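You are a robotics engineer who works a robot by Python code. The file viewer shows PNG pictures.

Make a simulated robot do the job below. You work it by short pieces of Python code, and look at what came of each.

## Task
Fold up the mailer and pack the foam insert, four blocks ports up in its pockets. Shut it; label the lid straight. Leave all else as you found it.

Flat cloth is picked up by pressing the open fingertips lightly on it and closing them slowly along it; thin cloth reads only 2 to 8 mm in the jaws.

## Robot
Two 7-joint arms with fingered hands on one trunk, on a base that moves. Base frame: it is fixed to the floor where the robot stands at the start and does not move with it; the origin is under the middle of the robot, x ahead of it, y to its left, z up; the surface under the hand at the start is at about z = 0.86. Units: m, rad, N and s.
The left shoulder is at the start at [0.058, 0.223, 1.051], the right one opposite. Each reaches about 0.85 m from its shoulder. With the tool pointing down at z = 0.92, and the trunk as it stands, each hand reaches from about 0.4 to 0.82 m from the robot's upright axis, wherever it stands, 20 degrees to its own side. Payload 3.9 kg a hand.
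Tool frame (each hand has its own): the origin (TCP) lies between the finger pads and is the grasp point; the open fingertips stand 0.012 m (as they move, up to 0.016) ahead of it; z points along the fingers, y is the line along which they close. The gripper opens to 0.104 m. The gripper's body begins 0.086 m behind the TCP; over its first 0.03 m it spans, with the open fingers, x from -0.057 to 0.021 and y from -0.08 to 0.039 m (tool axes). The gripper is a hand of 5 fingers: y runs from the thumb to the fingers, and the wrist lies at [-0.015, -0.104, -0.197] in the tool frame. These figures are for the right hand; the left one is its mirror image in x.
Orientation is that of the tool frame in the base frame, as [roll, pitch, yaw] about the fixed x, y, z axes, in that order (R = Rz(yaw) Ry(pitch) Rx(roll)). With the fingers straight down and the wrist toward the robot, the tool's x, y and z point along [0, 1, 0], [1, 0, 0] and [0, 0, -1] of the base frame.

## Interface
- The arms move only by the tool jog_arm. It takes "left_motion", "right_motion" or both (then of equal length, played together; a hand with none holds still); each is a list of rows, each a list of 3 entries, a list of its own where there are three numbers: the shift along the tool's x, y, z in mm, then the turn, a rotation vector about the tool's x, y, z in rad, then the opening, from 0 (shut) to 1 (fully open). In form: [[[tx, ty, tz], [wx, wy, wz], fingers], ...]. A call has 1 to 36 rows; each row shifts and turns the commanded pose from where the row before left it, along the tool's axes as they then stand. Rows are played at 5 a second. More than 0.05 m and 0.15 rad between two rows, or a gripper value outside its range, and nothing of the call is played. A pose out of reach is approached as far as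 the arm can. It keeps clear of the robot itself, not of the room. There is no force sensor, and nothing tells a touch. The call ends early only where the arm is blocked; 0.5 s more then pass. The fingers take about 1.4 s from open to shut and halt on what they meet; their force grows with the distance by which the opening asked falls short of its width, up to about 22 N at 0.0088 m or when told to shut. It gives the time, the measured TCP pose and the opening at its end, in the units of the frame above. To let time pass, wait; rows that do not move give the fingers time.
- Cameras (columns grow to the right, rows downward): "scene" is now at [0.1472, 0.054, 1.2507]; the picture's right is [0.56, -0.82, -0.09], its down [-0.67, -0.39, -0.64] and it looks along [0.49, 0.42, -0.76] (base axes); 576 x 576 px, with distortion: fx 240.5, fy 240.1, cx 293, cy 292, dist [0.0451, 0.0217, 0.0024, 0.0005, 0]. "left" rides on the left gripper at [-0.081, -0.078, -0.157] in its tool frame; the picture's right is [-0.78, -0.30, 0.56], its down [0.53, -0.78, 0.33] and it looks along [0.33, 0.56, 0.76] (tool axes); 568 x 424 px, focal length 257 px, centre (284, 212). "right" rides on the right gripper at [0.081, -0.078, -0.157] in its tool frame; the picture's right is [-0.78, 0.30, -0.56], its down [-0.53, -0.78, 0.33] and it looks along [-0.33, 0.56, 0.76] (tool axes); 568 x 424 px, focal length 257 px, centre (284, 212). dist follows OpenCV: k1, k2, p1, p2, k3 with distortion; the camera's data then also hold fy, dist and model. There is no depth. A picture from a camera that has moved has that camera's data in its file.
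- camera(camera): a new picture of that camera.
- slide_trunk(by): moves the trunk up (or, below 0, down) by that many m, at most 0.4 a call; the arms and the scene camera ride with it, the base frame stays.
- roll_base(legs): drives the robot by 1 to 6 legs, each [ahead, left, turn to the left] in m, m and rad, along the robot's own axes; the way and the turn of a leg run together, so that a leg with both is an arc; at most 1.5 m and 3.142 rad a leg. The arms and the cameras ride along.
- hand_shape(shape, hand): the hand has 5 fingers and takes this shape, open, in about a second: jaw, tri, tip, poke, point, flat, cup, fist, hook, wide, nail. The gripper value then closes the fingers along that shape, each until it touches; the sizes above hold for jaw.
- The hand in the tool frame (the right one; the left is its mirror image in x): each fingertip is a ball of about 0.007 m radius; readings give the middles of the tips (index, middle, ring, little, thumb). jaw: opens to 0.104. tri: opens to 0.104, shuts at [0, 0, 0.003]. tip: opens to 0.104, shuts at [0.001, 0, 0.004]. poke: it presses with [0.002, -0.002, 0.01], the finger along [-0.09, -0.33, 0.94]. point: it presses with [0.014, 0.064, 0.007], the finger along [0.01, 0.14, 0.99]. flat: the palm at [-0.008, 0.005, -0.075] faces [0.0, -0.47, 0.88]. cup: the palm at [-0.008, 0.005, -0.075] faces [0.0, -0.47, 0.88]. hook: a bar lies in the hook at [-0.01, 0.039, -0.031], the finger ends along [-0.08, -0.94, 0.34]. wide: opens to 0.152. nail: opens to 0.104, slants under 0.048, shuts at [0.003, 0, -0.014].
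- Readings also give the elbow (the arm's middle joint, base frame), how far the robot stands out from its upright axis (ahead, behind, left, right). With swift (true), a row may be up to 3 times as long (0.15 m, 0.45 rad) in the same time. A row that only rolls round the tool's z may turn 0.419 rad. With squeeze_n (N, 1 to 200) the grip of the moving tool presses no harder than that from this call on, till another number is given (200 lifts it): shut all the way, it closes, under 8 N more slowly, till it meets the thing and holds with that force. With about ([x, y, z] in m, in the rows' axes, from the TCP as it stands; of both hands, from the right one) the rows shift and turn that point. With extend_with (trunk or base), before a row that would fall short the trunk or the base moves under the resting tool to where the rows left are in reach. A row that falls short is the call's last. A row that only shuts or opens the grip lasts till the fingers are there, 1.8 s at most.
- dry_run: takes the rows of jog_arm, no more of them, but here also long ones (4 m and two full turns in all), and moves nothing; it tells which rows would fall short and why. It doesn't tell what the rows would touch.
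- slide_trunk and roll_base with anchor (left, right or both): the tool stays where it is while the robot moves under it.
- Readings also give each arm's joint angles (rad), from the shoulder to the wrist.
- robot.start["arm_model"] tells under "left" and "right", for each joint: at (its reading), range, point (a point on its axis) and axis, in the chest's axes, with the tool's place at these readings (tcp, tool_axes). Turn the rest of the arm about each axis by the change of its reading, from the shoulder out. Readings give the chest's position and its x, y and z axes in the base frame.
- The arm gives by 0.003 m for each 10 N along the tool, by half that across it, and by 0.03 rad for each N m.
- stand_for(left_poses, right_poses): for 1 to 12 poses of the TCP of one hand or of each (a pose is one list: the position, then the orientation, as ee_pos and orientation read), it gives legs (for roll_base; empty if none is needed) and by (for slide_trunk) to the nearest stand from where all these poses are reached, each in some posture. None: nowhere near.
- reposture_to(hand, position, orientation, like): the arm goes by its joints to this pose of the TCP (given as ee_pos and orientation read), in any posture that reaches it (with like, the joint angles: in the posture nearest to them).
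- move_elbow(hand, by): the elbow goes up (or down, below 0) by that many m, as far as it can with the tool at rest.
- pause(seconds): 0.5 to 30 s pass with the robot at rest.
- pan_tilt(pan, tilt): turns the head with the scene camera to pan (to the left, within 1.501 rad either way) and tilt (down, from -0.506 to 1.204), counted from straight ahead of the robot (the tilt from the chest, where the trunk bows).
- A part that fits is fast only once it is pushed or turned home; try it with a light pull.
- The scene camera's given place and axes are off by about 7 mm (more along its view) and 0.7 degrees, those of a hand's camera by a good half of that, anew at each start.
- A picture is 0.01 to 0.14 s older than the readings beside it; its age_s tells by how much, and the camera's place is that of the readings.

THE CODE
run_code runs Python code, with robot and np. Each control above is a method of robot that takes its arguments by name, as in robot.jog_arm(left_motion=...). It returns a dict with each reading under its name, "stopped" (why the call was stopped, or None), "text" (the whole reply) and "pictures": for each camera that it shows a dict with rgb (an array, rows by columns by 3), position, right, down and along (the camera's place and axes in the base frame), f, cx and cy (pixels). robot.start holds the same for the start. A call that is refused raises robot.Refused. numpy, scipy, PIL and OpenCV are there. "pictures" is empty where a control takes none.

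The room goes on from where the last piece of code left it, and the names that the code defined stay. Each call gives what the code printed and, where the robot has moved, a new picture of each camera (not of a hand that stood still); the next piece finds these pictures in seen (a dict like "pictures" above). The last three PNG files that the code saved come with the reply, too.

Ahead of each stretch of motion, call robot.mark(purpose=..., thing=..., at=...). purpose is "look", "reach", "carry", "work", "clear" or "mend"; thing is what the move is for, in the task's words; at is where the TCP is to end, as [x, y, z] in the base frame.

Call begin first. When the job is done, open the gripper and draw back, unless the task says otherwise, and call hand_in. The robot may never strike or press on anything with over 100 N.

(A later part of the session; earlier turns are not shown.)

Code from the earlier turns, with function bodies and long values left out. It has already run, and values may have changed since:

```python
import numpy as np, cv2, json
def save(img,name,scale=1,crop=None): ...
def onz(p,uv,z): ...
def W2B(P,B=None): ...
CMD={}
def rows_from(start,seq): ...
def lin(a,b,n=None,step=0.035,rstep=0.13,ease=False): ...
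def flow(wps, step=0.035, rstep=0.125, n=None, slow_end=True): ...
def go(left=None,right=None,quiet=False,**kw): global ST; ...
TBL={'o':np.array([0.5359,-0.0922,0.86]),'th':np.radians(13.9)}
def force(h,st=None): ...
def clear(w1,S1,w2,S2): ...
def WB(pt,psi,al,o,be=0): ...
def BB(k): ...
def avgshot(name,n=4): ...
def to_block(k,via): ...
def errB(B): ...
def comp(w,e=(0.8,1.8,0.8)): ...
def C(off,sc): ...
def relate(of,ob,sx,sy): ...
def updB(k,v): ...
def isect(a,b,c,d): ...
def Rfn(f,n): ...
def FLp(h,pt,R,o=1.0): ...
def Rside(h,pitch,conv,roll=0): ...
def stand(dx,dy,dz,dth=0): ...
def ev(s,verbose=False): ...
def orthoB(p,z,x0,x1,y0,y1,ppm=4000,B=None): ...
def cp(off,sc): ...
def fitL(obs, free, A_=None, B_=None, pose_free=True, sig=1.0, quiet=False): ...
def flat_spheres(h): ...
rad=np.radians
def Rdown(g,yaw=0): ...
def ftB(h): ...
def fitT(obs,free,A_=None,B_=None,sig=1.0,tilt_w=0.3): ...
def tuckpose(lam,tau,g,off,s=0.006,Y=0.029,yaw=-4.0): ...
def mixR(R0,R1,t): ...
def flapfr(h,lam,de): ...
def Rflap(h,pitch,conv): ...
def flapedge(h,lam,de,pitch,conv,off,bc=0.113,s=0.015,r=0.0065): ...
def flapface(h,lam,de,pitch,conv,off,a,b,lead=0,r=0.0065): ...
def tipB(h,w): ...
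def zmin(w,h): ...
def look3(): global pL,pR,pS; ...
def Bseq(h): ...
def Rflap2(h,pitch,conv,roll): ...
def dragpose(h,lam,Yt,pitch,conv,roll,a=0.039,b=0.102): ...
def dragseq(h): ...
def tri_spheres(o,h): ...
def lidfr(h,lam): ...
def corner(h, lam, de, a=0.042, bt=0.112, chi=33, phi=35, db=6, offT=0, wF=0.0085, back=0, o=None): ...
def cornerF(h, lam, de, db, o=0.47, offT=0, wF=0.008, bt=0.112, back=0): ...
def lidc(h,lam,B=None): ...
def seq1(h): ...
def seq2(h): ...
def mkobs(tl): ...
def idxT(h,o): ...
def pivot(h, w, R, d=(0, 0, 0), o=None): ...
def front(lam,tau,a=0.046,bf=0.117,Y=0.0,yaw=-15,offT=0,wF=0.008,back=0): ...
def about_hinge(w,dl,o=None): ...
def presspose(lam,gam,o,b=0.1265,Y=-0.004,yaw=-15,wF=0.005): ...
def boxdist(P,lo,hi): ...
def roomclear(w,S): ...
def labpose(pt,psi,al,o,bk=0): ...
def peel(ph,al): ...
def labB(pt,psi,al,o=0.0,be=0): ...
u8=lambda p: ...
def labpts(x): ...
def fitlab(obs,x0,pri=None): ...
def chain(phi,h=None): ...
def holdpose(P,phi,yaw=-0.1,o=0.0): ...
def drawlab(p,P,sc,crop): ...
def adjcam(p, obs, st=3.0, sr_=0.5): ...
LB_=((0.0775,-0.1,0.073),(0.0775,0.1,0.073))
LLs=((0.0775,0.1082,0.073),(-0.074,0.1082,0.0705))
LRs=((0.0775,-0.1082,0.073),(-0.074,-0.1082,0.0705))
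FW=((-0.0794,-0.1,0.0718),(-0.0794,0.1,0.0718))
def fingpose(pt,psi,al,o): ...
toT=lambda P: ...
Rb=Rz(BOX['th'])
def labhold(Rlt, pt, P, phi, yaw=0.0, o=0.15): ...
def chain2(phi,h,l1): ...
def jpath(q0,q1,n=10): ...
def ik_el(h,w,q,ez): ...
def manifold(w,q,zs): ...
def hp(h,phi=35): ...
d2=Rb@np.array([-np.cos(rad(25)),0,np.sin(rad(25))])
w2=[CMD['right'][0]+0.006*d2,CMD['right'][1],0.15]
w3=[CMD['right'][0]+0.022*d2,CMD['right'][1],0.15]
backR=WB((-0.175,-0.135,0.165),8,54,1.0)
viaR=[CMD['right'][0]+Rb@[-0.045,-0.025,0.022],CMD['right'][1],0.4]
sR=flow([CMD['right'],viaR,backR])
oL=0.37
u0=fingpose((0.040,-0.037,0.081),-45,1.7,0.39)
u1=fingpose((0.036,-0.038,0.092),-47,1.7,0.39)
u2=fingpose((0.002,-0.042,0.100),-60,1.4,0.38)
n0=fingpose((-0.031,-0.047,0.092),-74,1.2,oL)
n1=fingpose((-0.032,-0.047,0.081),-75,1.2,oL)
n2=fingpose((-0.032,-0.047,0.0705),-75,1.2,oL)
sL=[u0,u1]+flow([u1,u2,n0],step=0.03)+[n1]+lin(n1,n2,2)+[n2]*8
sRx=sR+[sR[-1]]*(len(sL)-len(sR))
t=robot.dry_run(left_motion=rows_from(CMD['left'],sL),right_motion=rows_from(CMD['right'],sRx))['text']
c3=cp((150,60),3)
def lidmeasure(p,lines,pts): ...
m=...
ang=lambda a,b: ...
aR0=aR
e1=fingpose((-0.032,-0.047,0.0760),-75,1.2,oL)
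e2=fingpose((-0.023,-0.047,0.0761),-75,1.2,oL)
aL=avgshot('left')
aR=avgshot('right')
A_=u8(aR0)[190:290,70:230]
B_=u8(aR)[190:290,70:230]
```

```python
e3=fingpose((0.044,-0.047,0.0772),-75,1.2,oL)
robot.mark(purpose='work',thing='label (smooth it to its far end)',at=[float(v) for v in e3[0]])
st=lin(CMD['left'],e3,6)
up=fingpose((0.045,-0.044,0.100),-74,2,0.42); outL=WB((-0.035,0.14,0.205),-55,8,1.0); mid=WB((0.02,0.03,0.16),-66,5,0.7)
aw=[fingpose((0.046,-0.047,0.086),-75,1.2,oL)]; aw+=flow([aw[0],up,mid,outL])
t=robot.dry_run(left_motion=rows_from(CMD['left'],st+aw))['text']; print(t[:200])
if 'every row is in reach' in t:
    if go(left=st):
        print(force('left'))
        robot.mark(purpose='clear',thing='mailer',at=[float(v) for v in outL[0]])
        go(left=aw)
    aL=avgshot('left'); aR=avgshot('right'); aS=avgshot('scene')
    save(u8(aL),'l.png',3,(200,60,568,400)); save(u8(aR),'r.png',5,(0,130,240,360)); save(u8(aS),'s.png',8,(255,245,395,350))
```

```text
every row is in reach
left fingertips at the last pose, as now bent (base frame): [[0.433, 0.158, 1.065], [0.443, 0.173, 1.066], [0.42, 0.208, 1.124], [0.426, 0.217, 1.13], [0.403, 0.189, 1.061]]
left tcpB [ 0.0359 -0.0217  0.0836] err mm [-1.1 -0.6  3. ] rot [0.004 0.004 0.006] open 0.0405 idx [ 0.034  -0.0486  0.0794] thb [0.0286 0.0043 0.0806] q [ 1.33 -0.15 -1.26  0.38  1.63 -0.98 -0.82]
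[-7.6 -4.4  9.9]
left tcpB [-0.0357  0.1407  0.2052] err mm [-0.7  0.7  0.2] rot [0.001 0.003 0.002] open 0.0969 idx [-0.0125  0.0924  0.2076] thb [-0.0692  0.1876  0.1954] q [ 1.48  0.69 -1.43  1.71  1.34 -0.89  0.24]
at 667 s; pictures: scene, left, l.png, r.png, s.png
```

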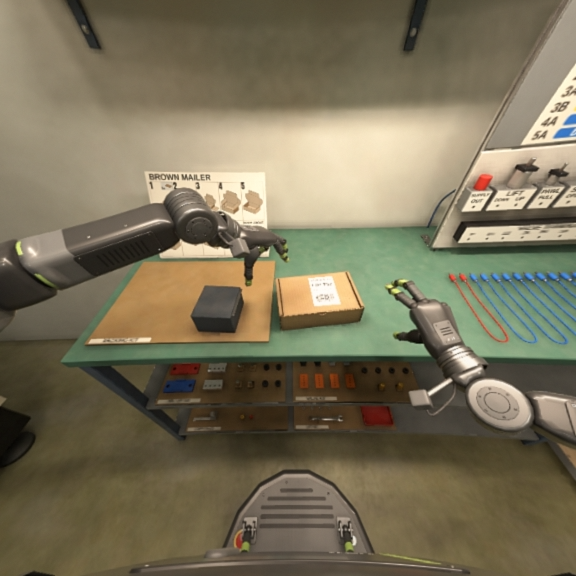

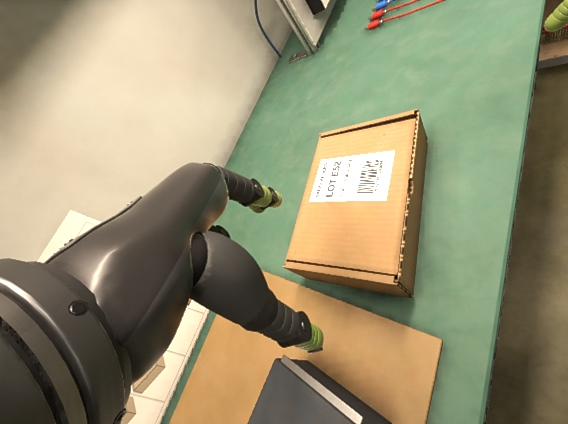

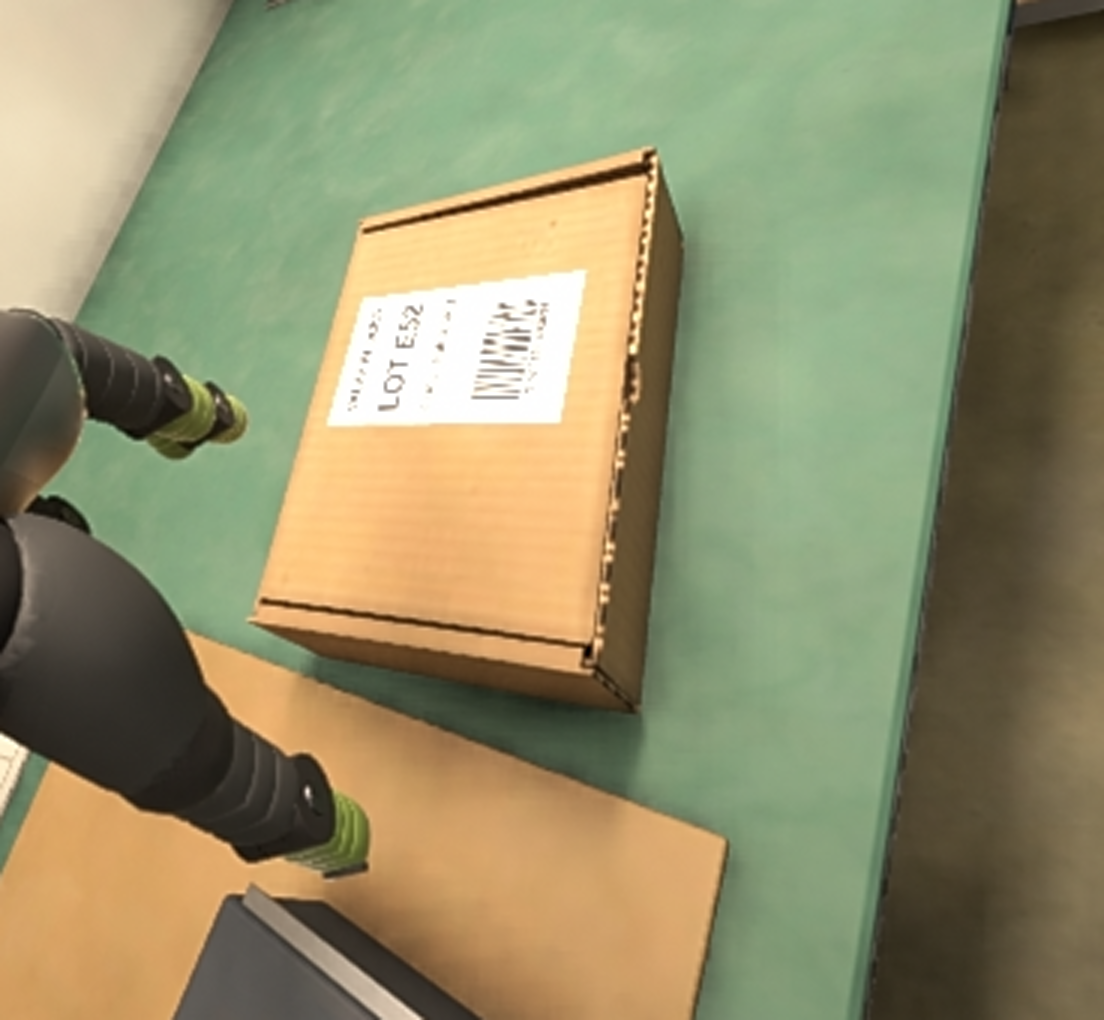

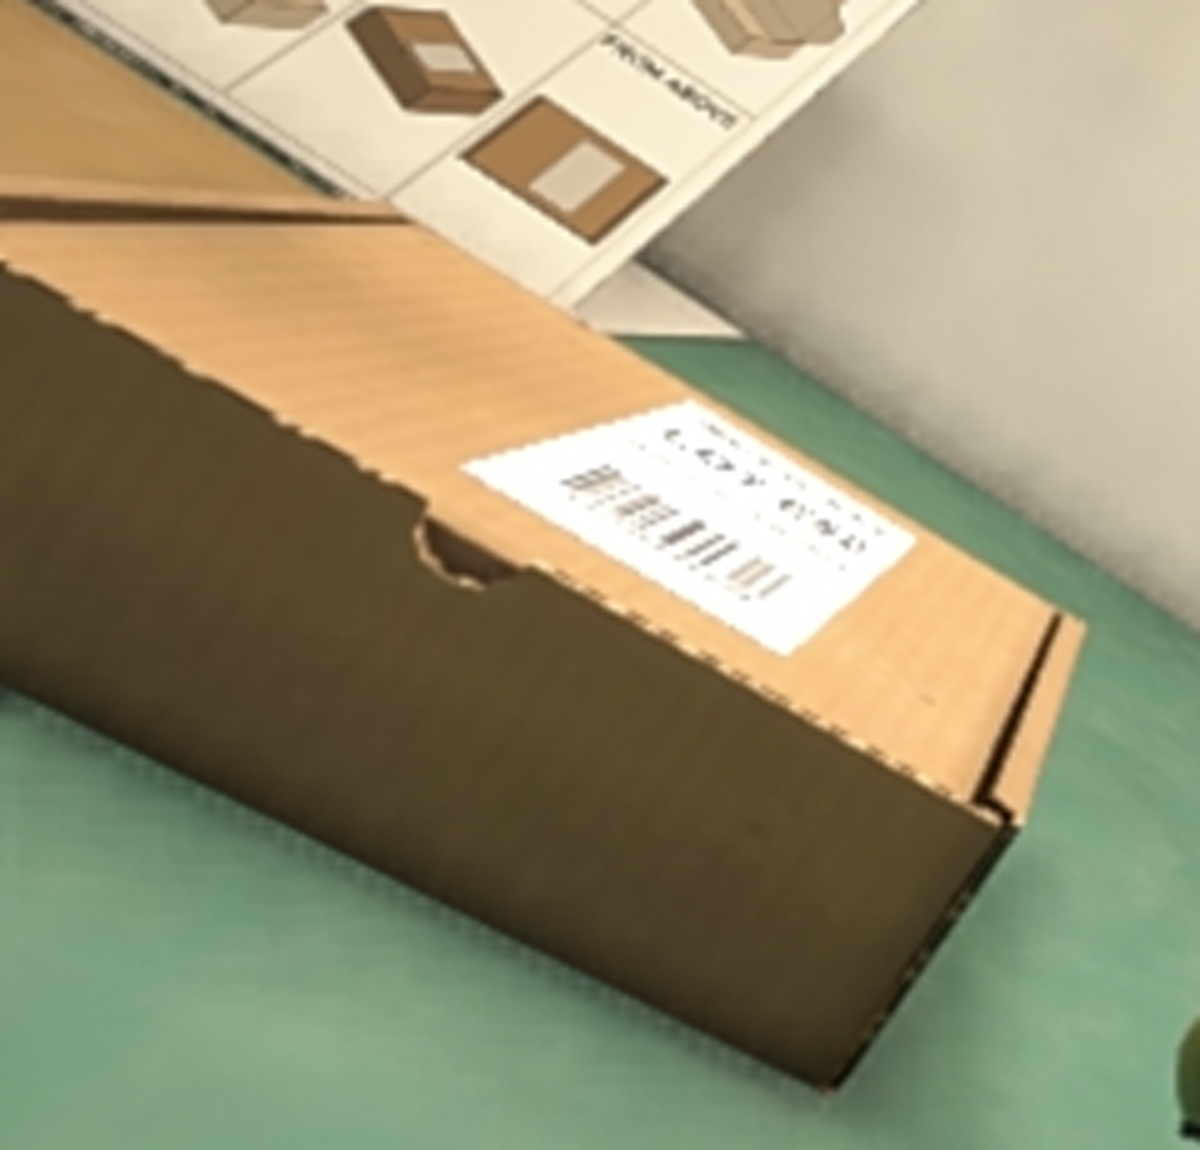

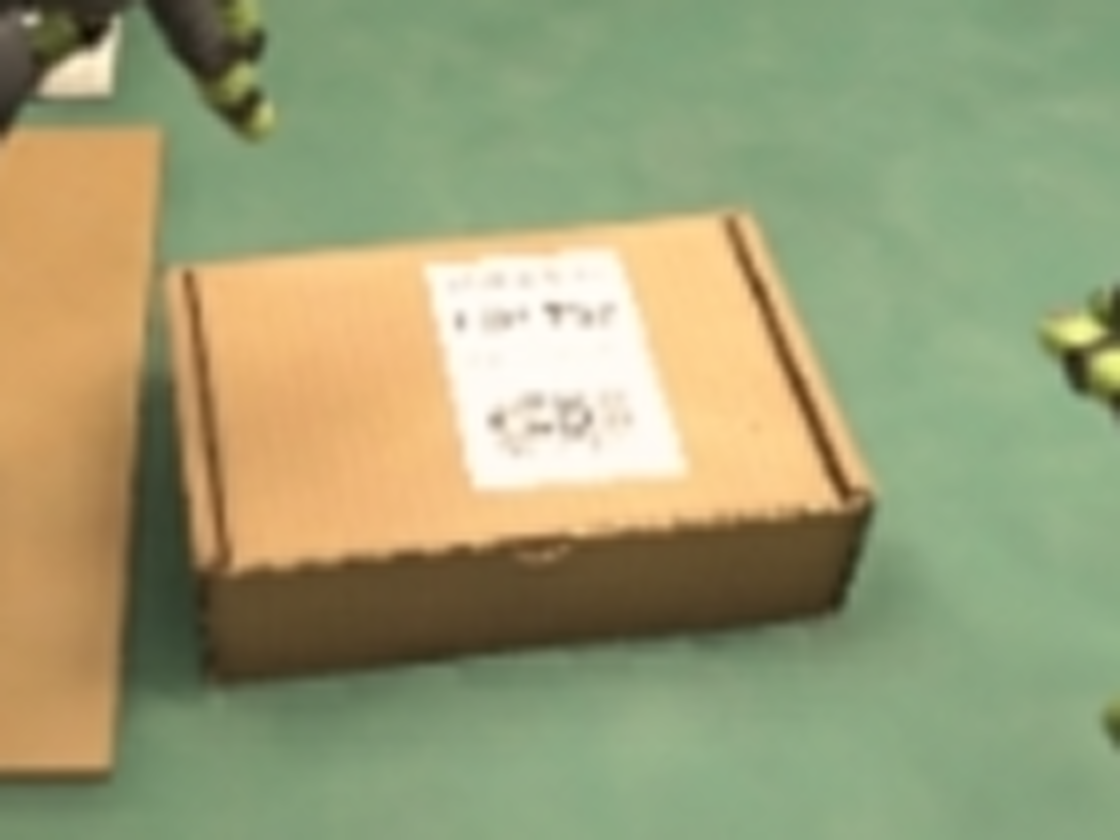

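```python
aR0=aR
ST=robot.pause(seconds=3.0)
aL=avgshot('left'); aR=avgshot('right'); aS=avgshot('scene')
c3=cp((200,60),3)
bL,m=lidmeasure(aL,[(LB_,c3(355,250)),(LB_,c3(305,430)),(LB_,c3(263,585)),(LLs,c3(270,599)),(LLs,c3(575,642)),(LRs,c3(375,232)),(LRs,c3(630,178)),(FW,c3(650,200)),(FW,c3(620,450)),(FW,c3(598,630))],dict(nearL=c3(560,421),nearR=c3(586,269),farL=c3(328,425),farR=c3(364,298)))
print('edges',ang(m['nearL'],m['farL']).round(1),ang(m['nearR'],m['farR']).round(1),(ang(m['nearR'],m['nearL'])-90).round(1),(ang(m['farR'],m['farL'])-90).round(1),'centre',np.mean(list(m.values()),0).round(4))
d=np.abs(aR['rgbf']-aR0['rgbf'])[170:350,0:220].mean(2); print('change over the pause: mean %.1f max %.1f'%(d.mean(),d.max()))
save(orthoB(bL,0.0718,-0.1,0.1,-0.14,0.14),'o.png')
s0=robot.start['pictures']['scene']
def otop(p): return orthoB(p,0.0,-0.25,0.5,-0.9,0.9,ppm=600,B=TBL)
save(np.vstack([otop(s0),otop(aS)]),'cmp.png'); save(u8(aS),'s.png',2)
```

```text
cam [-1.1 -1.7  2.7  0.2 -0.2  0.3] res [-0.3 -0.3 -0.6  0.   0.4 -0.7  0.1  0.2  0.3  0.4]
nearL [-0.0539  0.0174  0.0708]
nearR [-0.0552 -0.0597  0.0708]
farL [0.063  0.0145 0.0728]
farR [ 0.0616 -0.0639  0.0728]
edges -1.4 -2.1 -1.0 -1.1 centre [ 0.0039 -0.0229  0.0718]
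change over the pause: mean 2.8 max 31.1
at 674 s; pictures: scene, o.png, cmp.png, s.png
```

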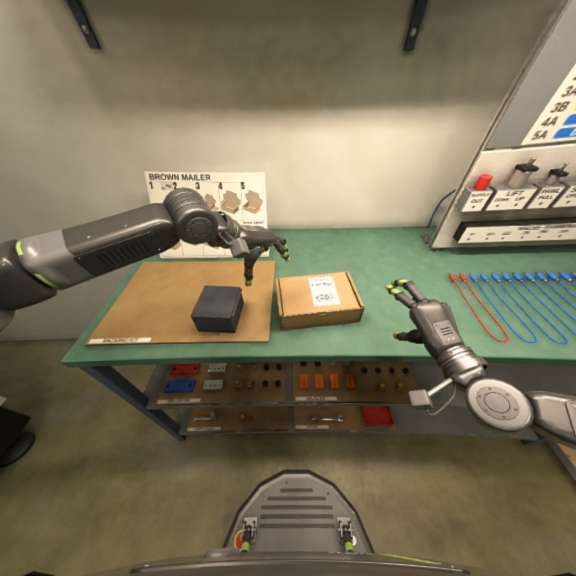

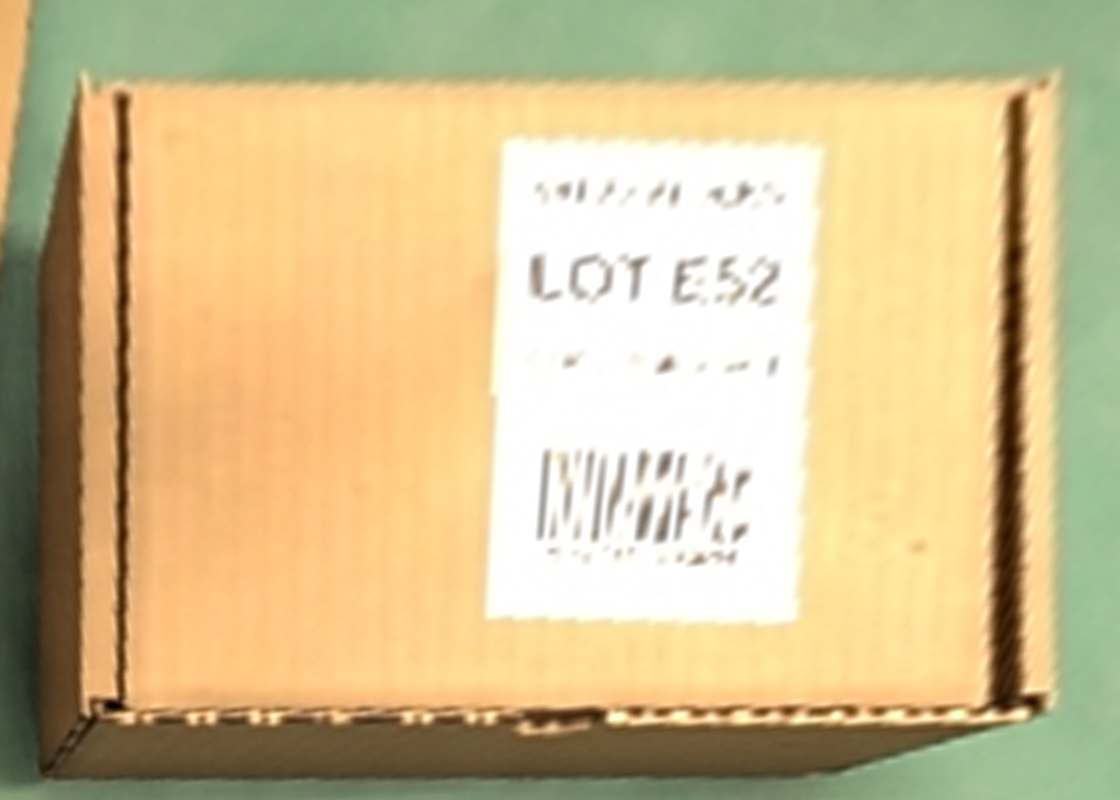

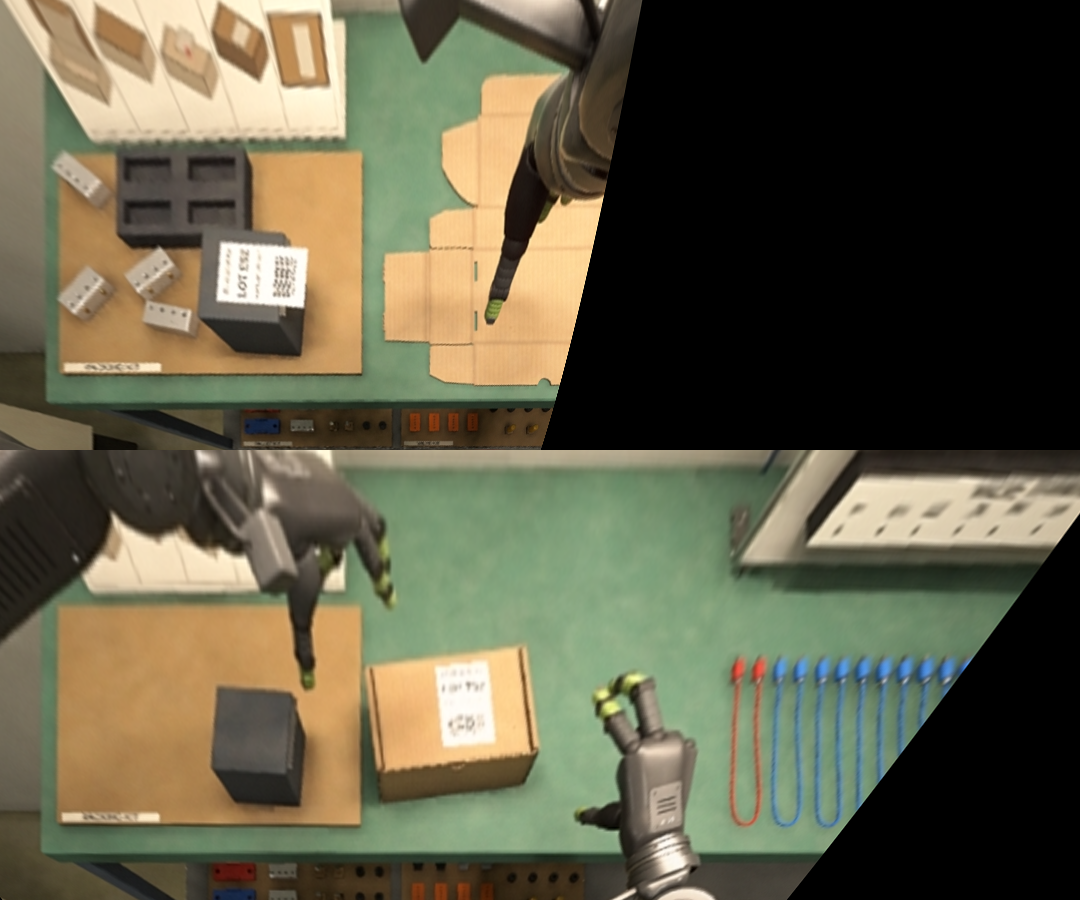

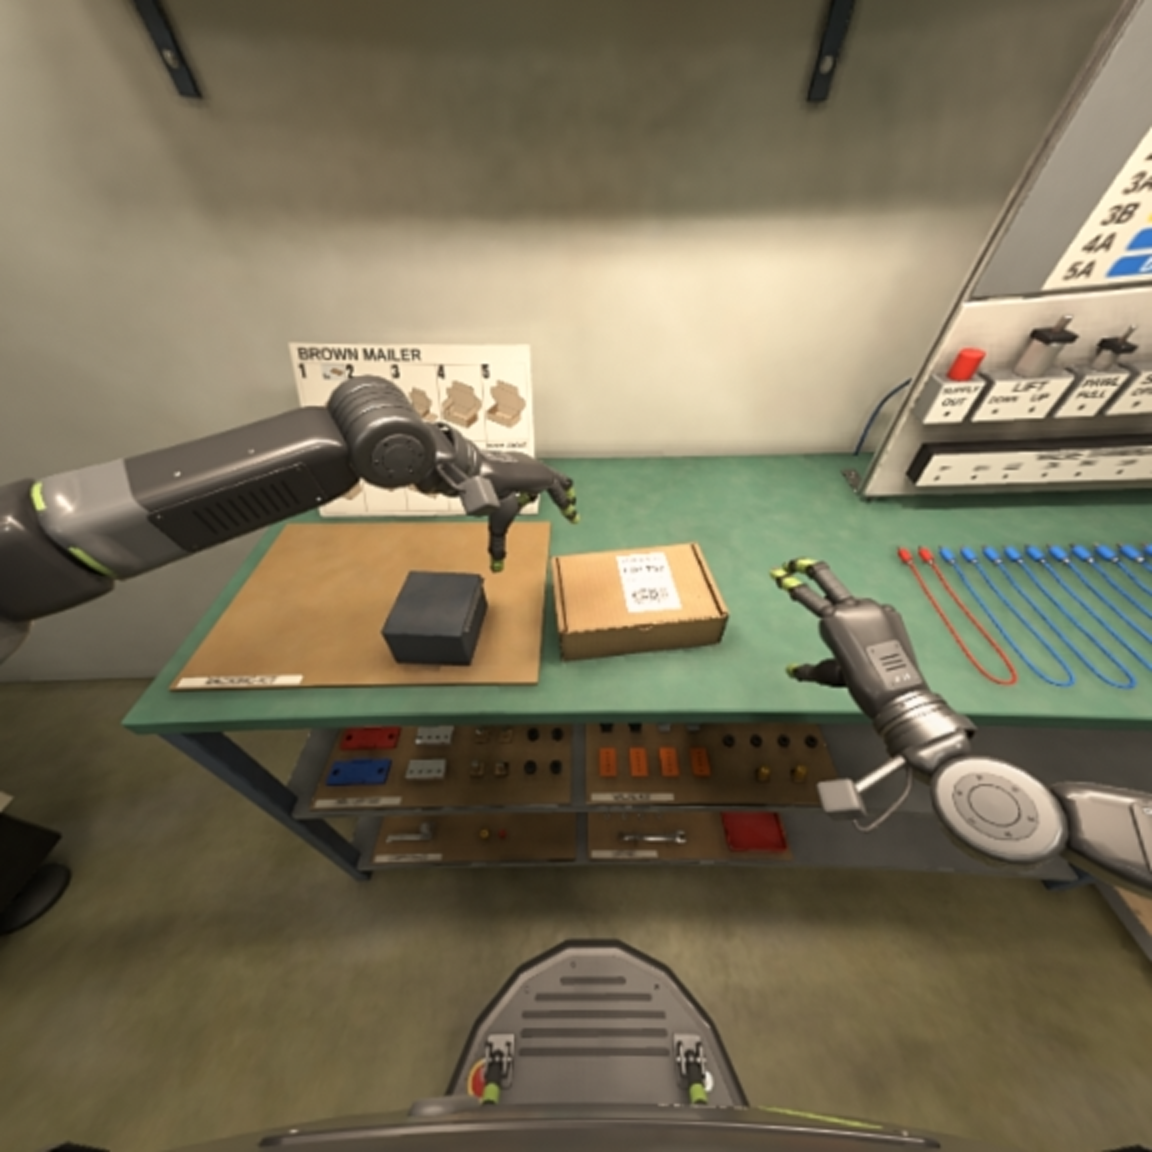

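Request:
hand_in()

```text
Handed in.
```

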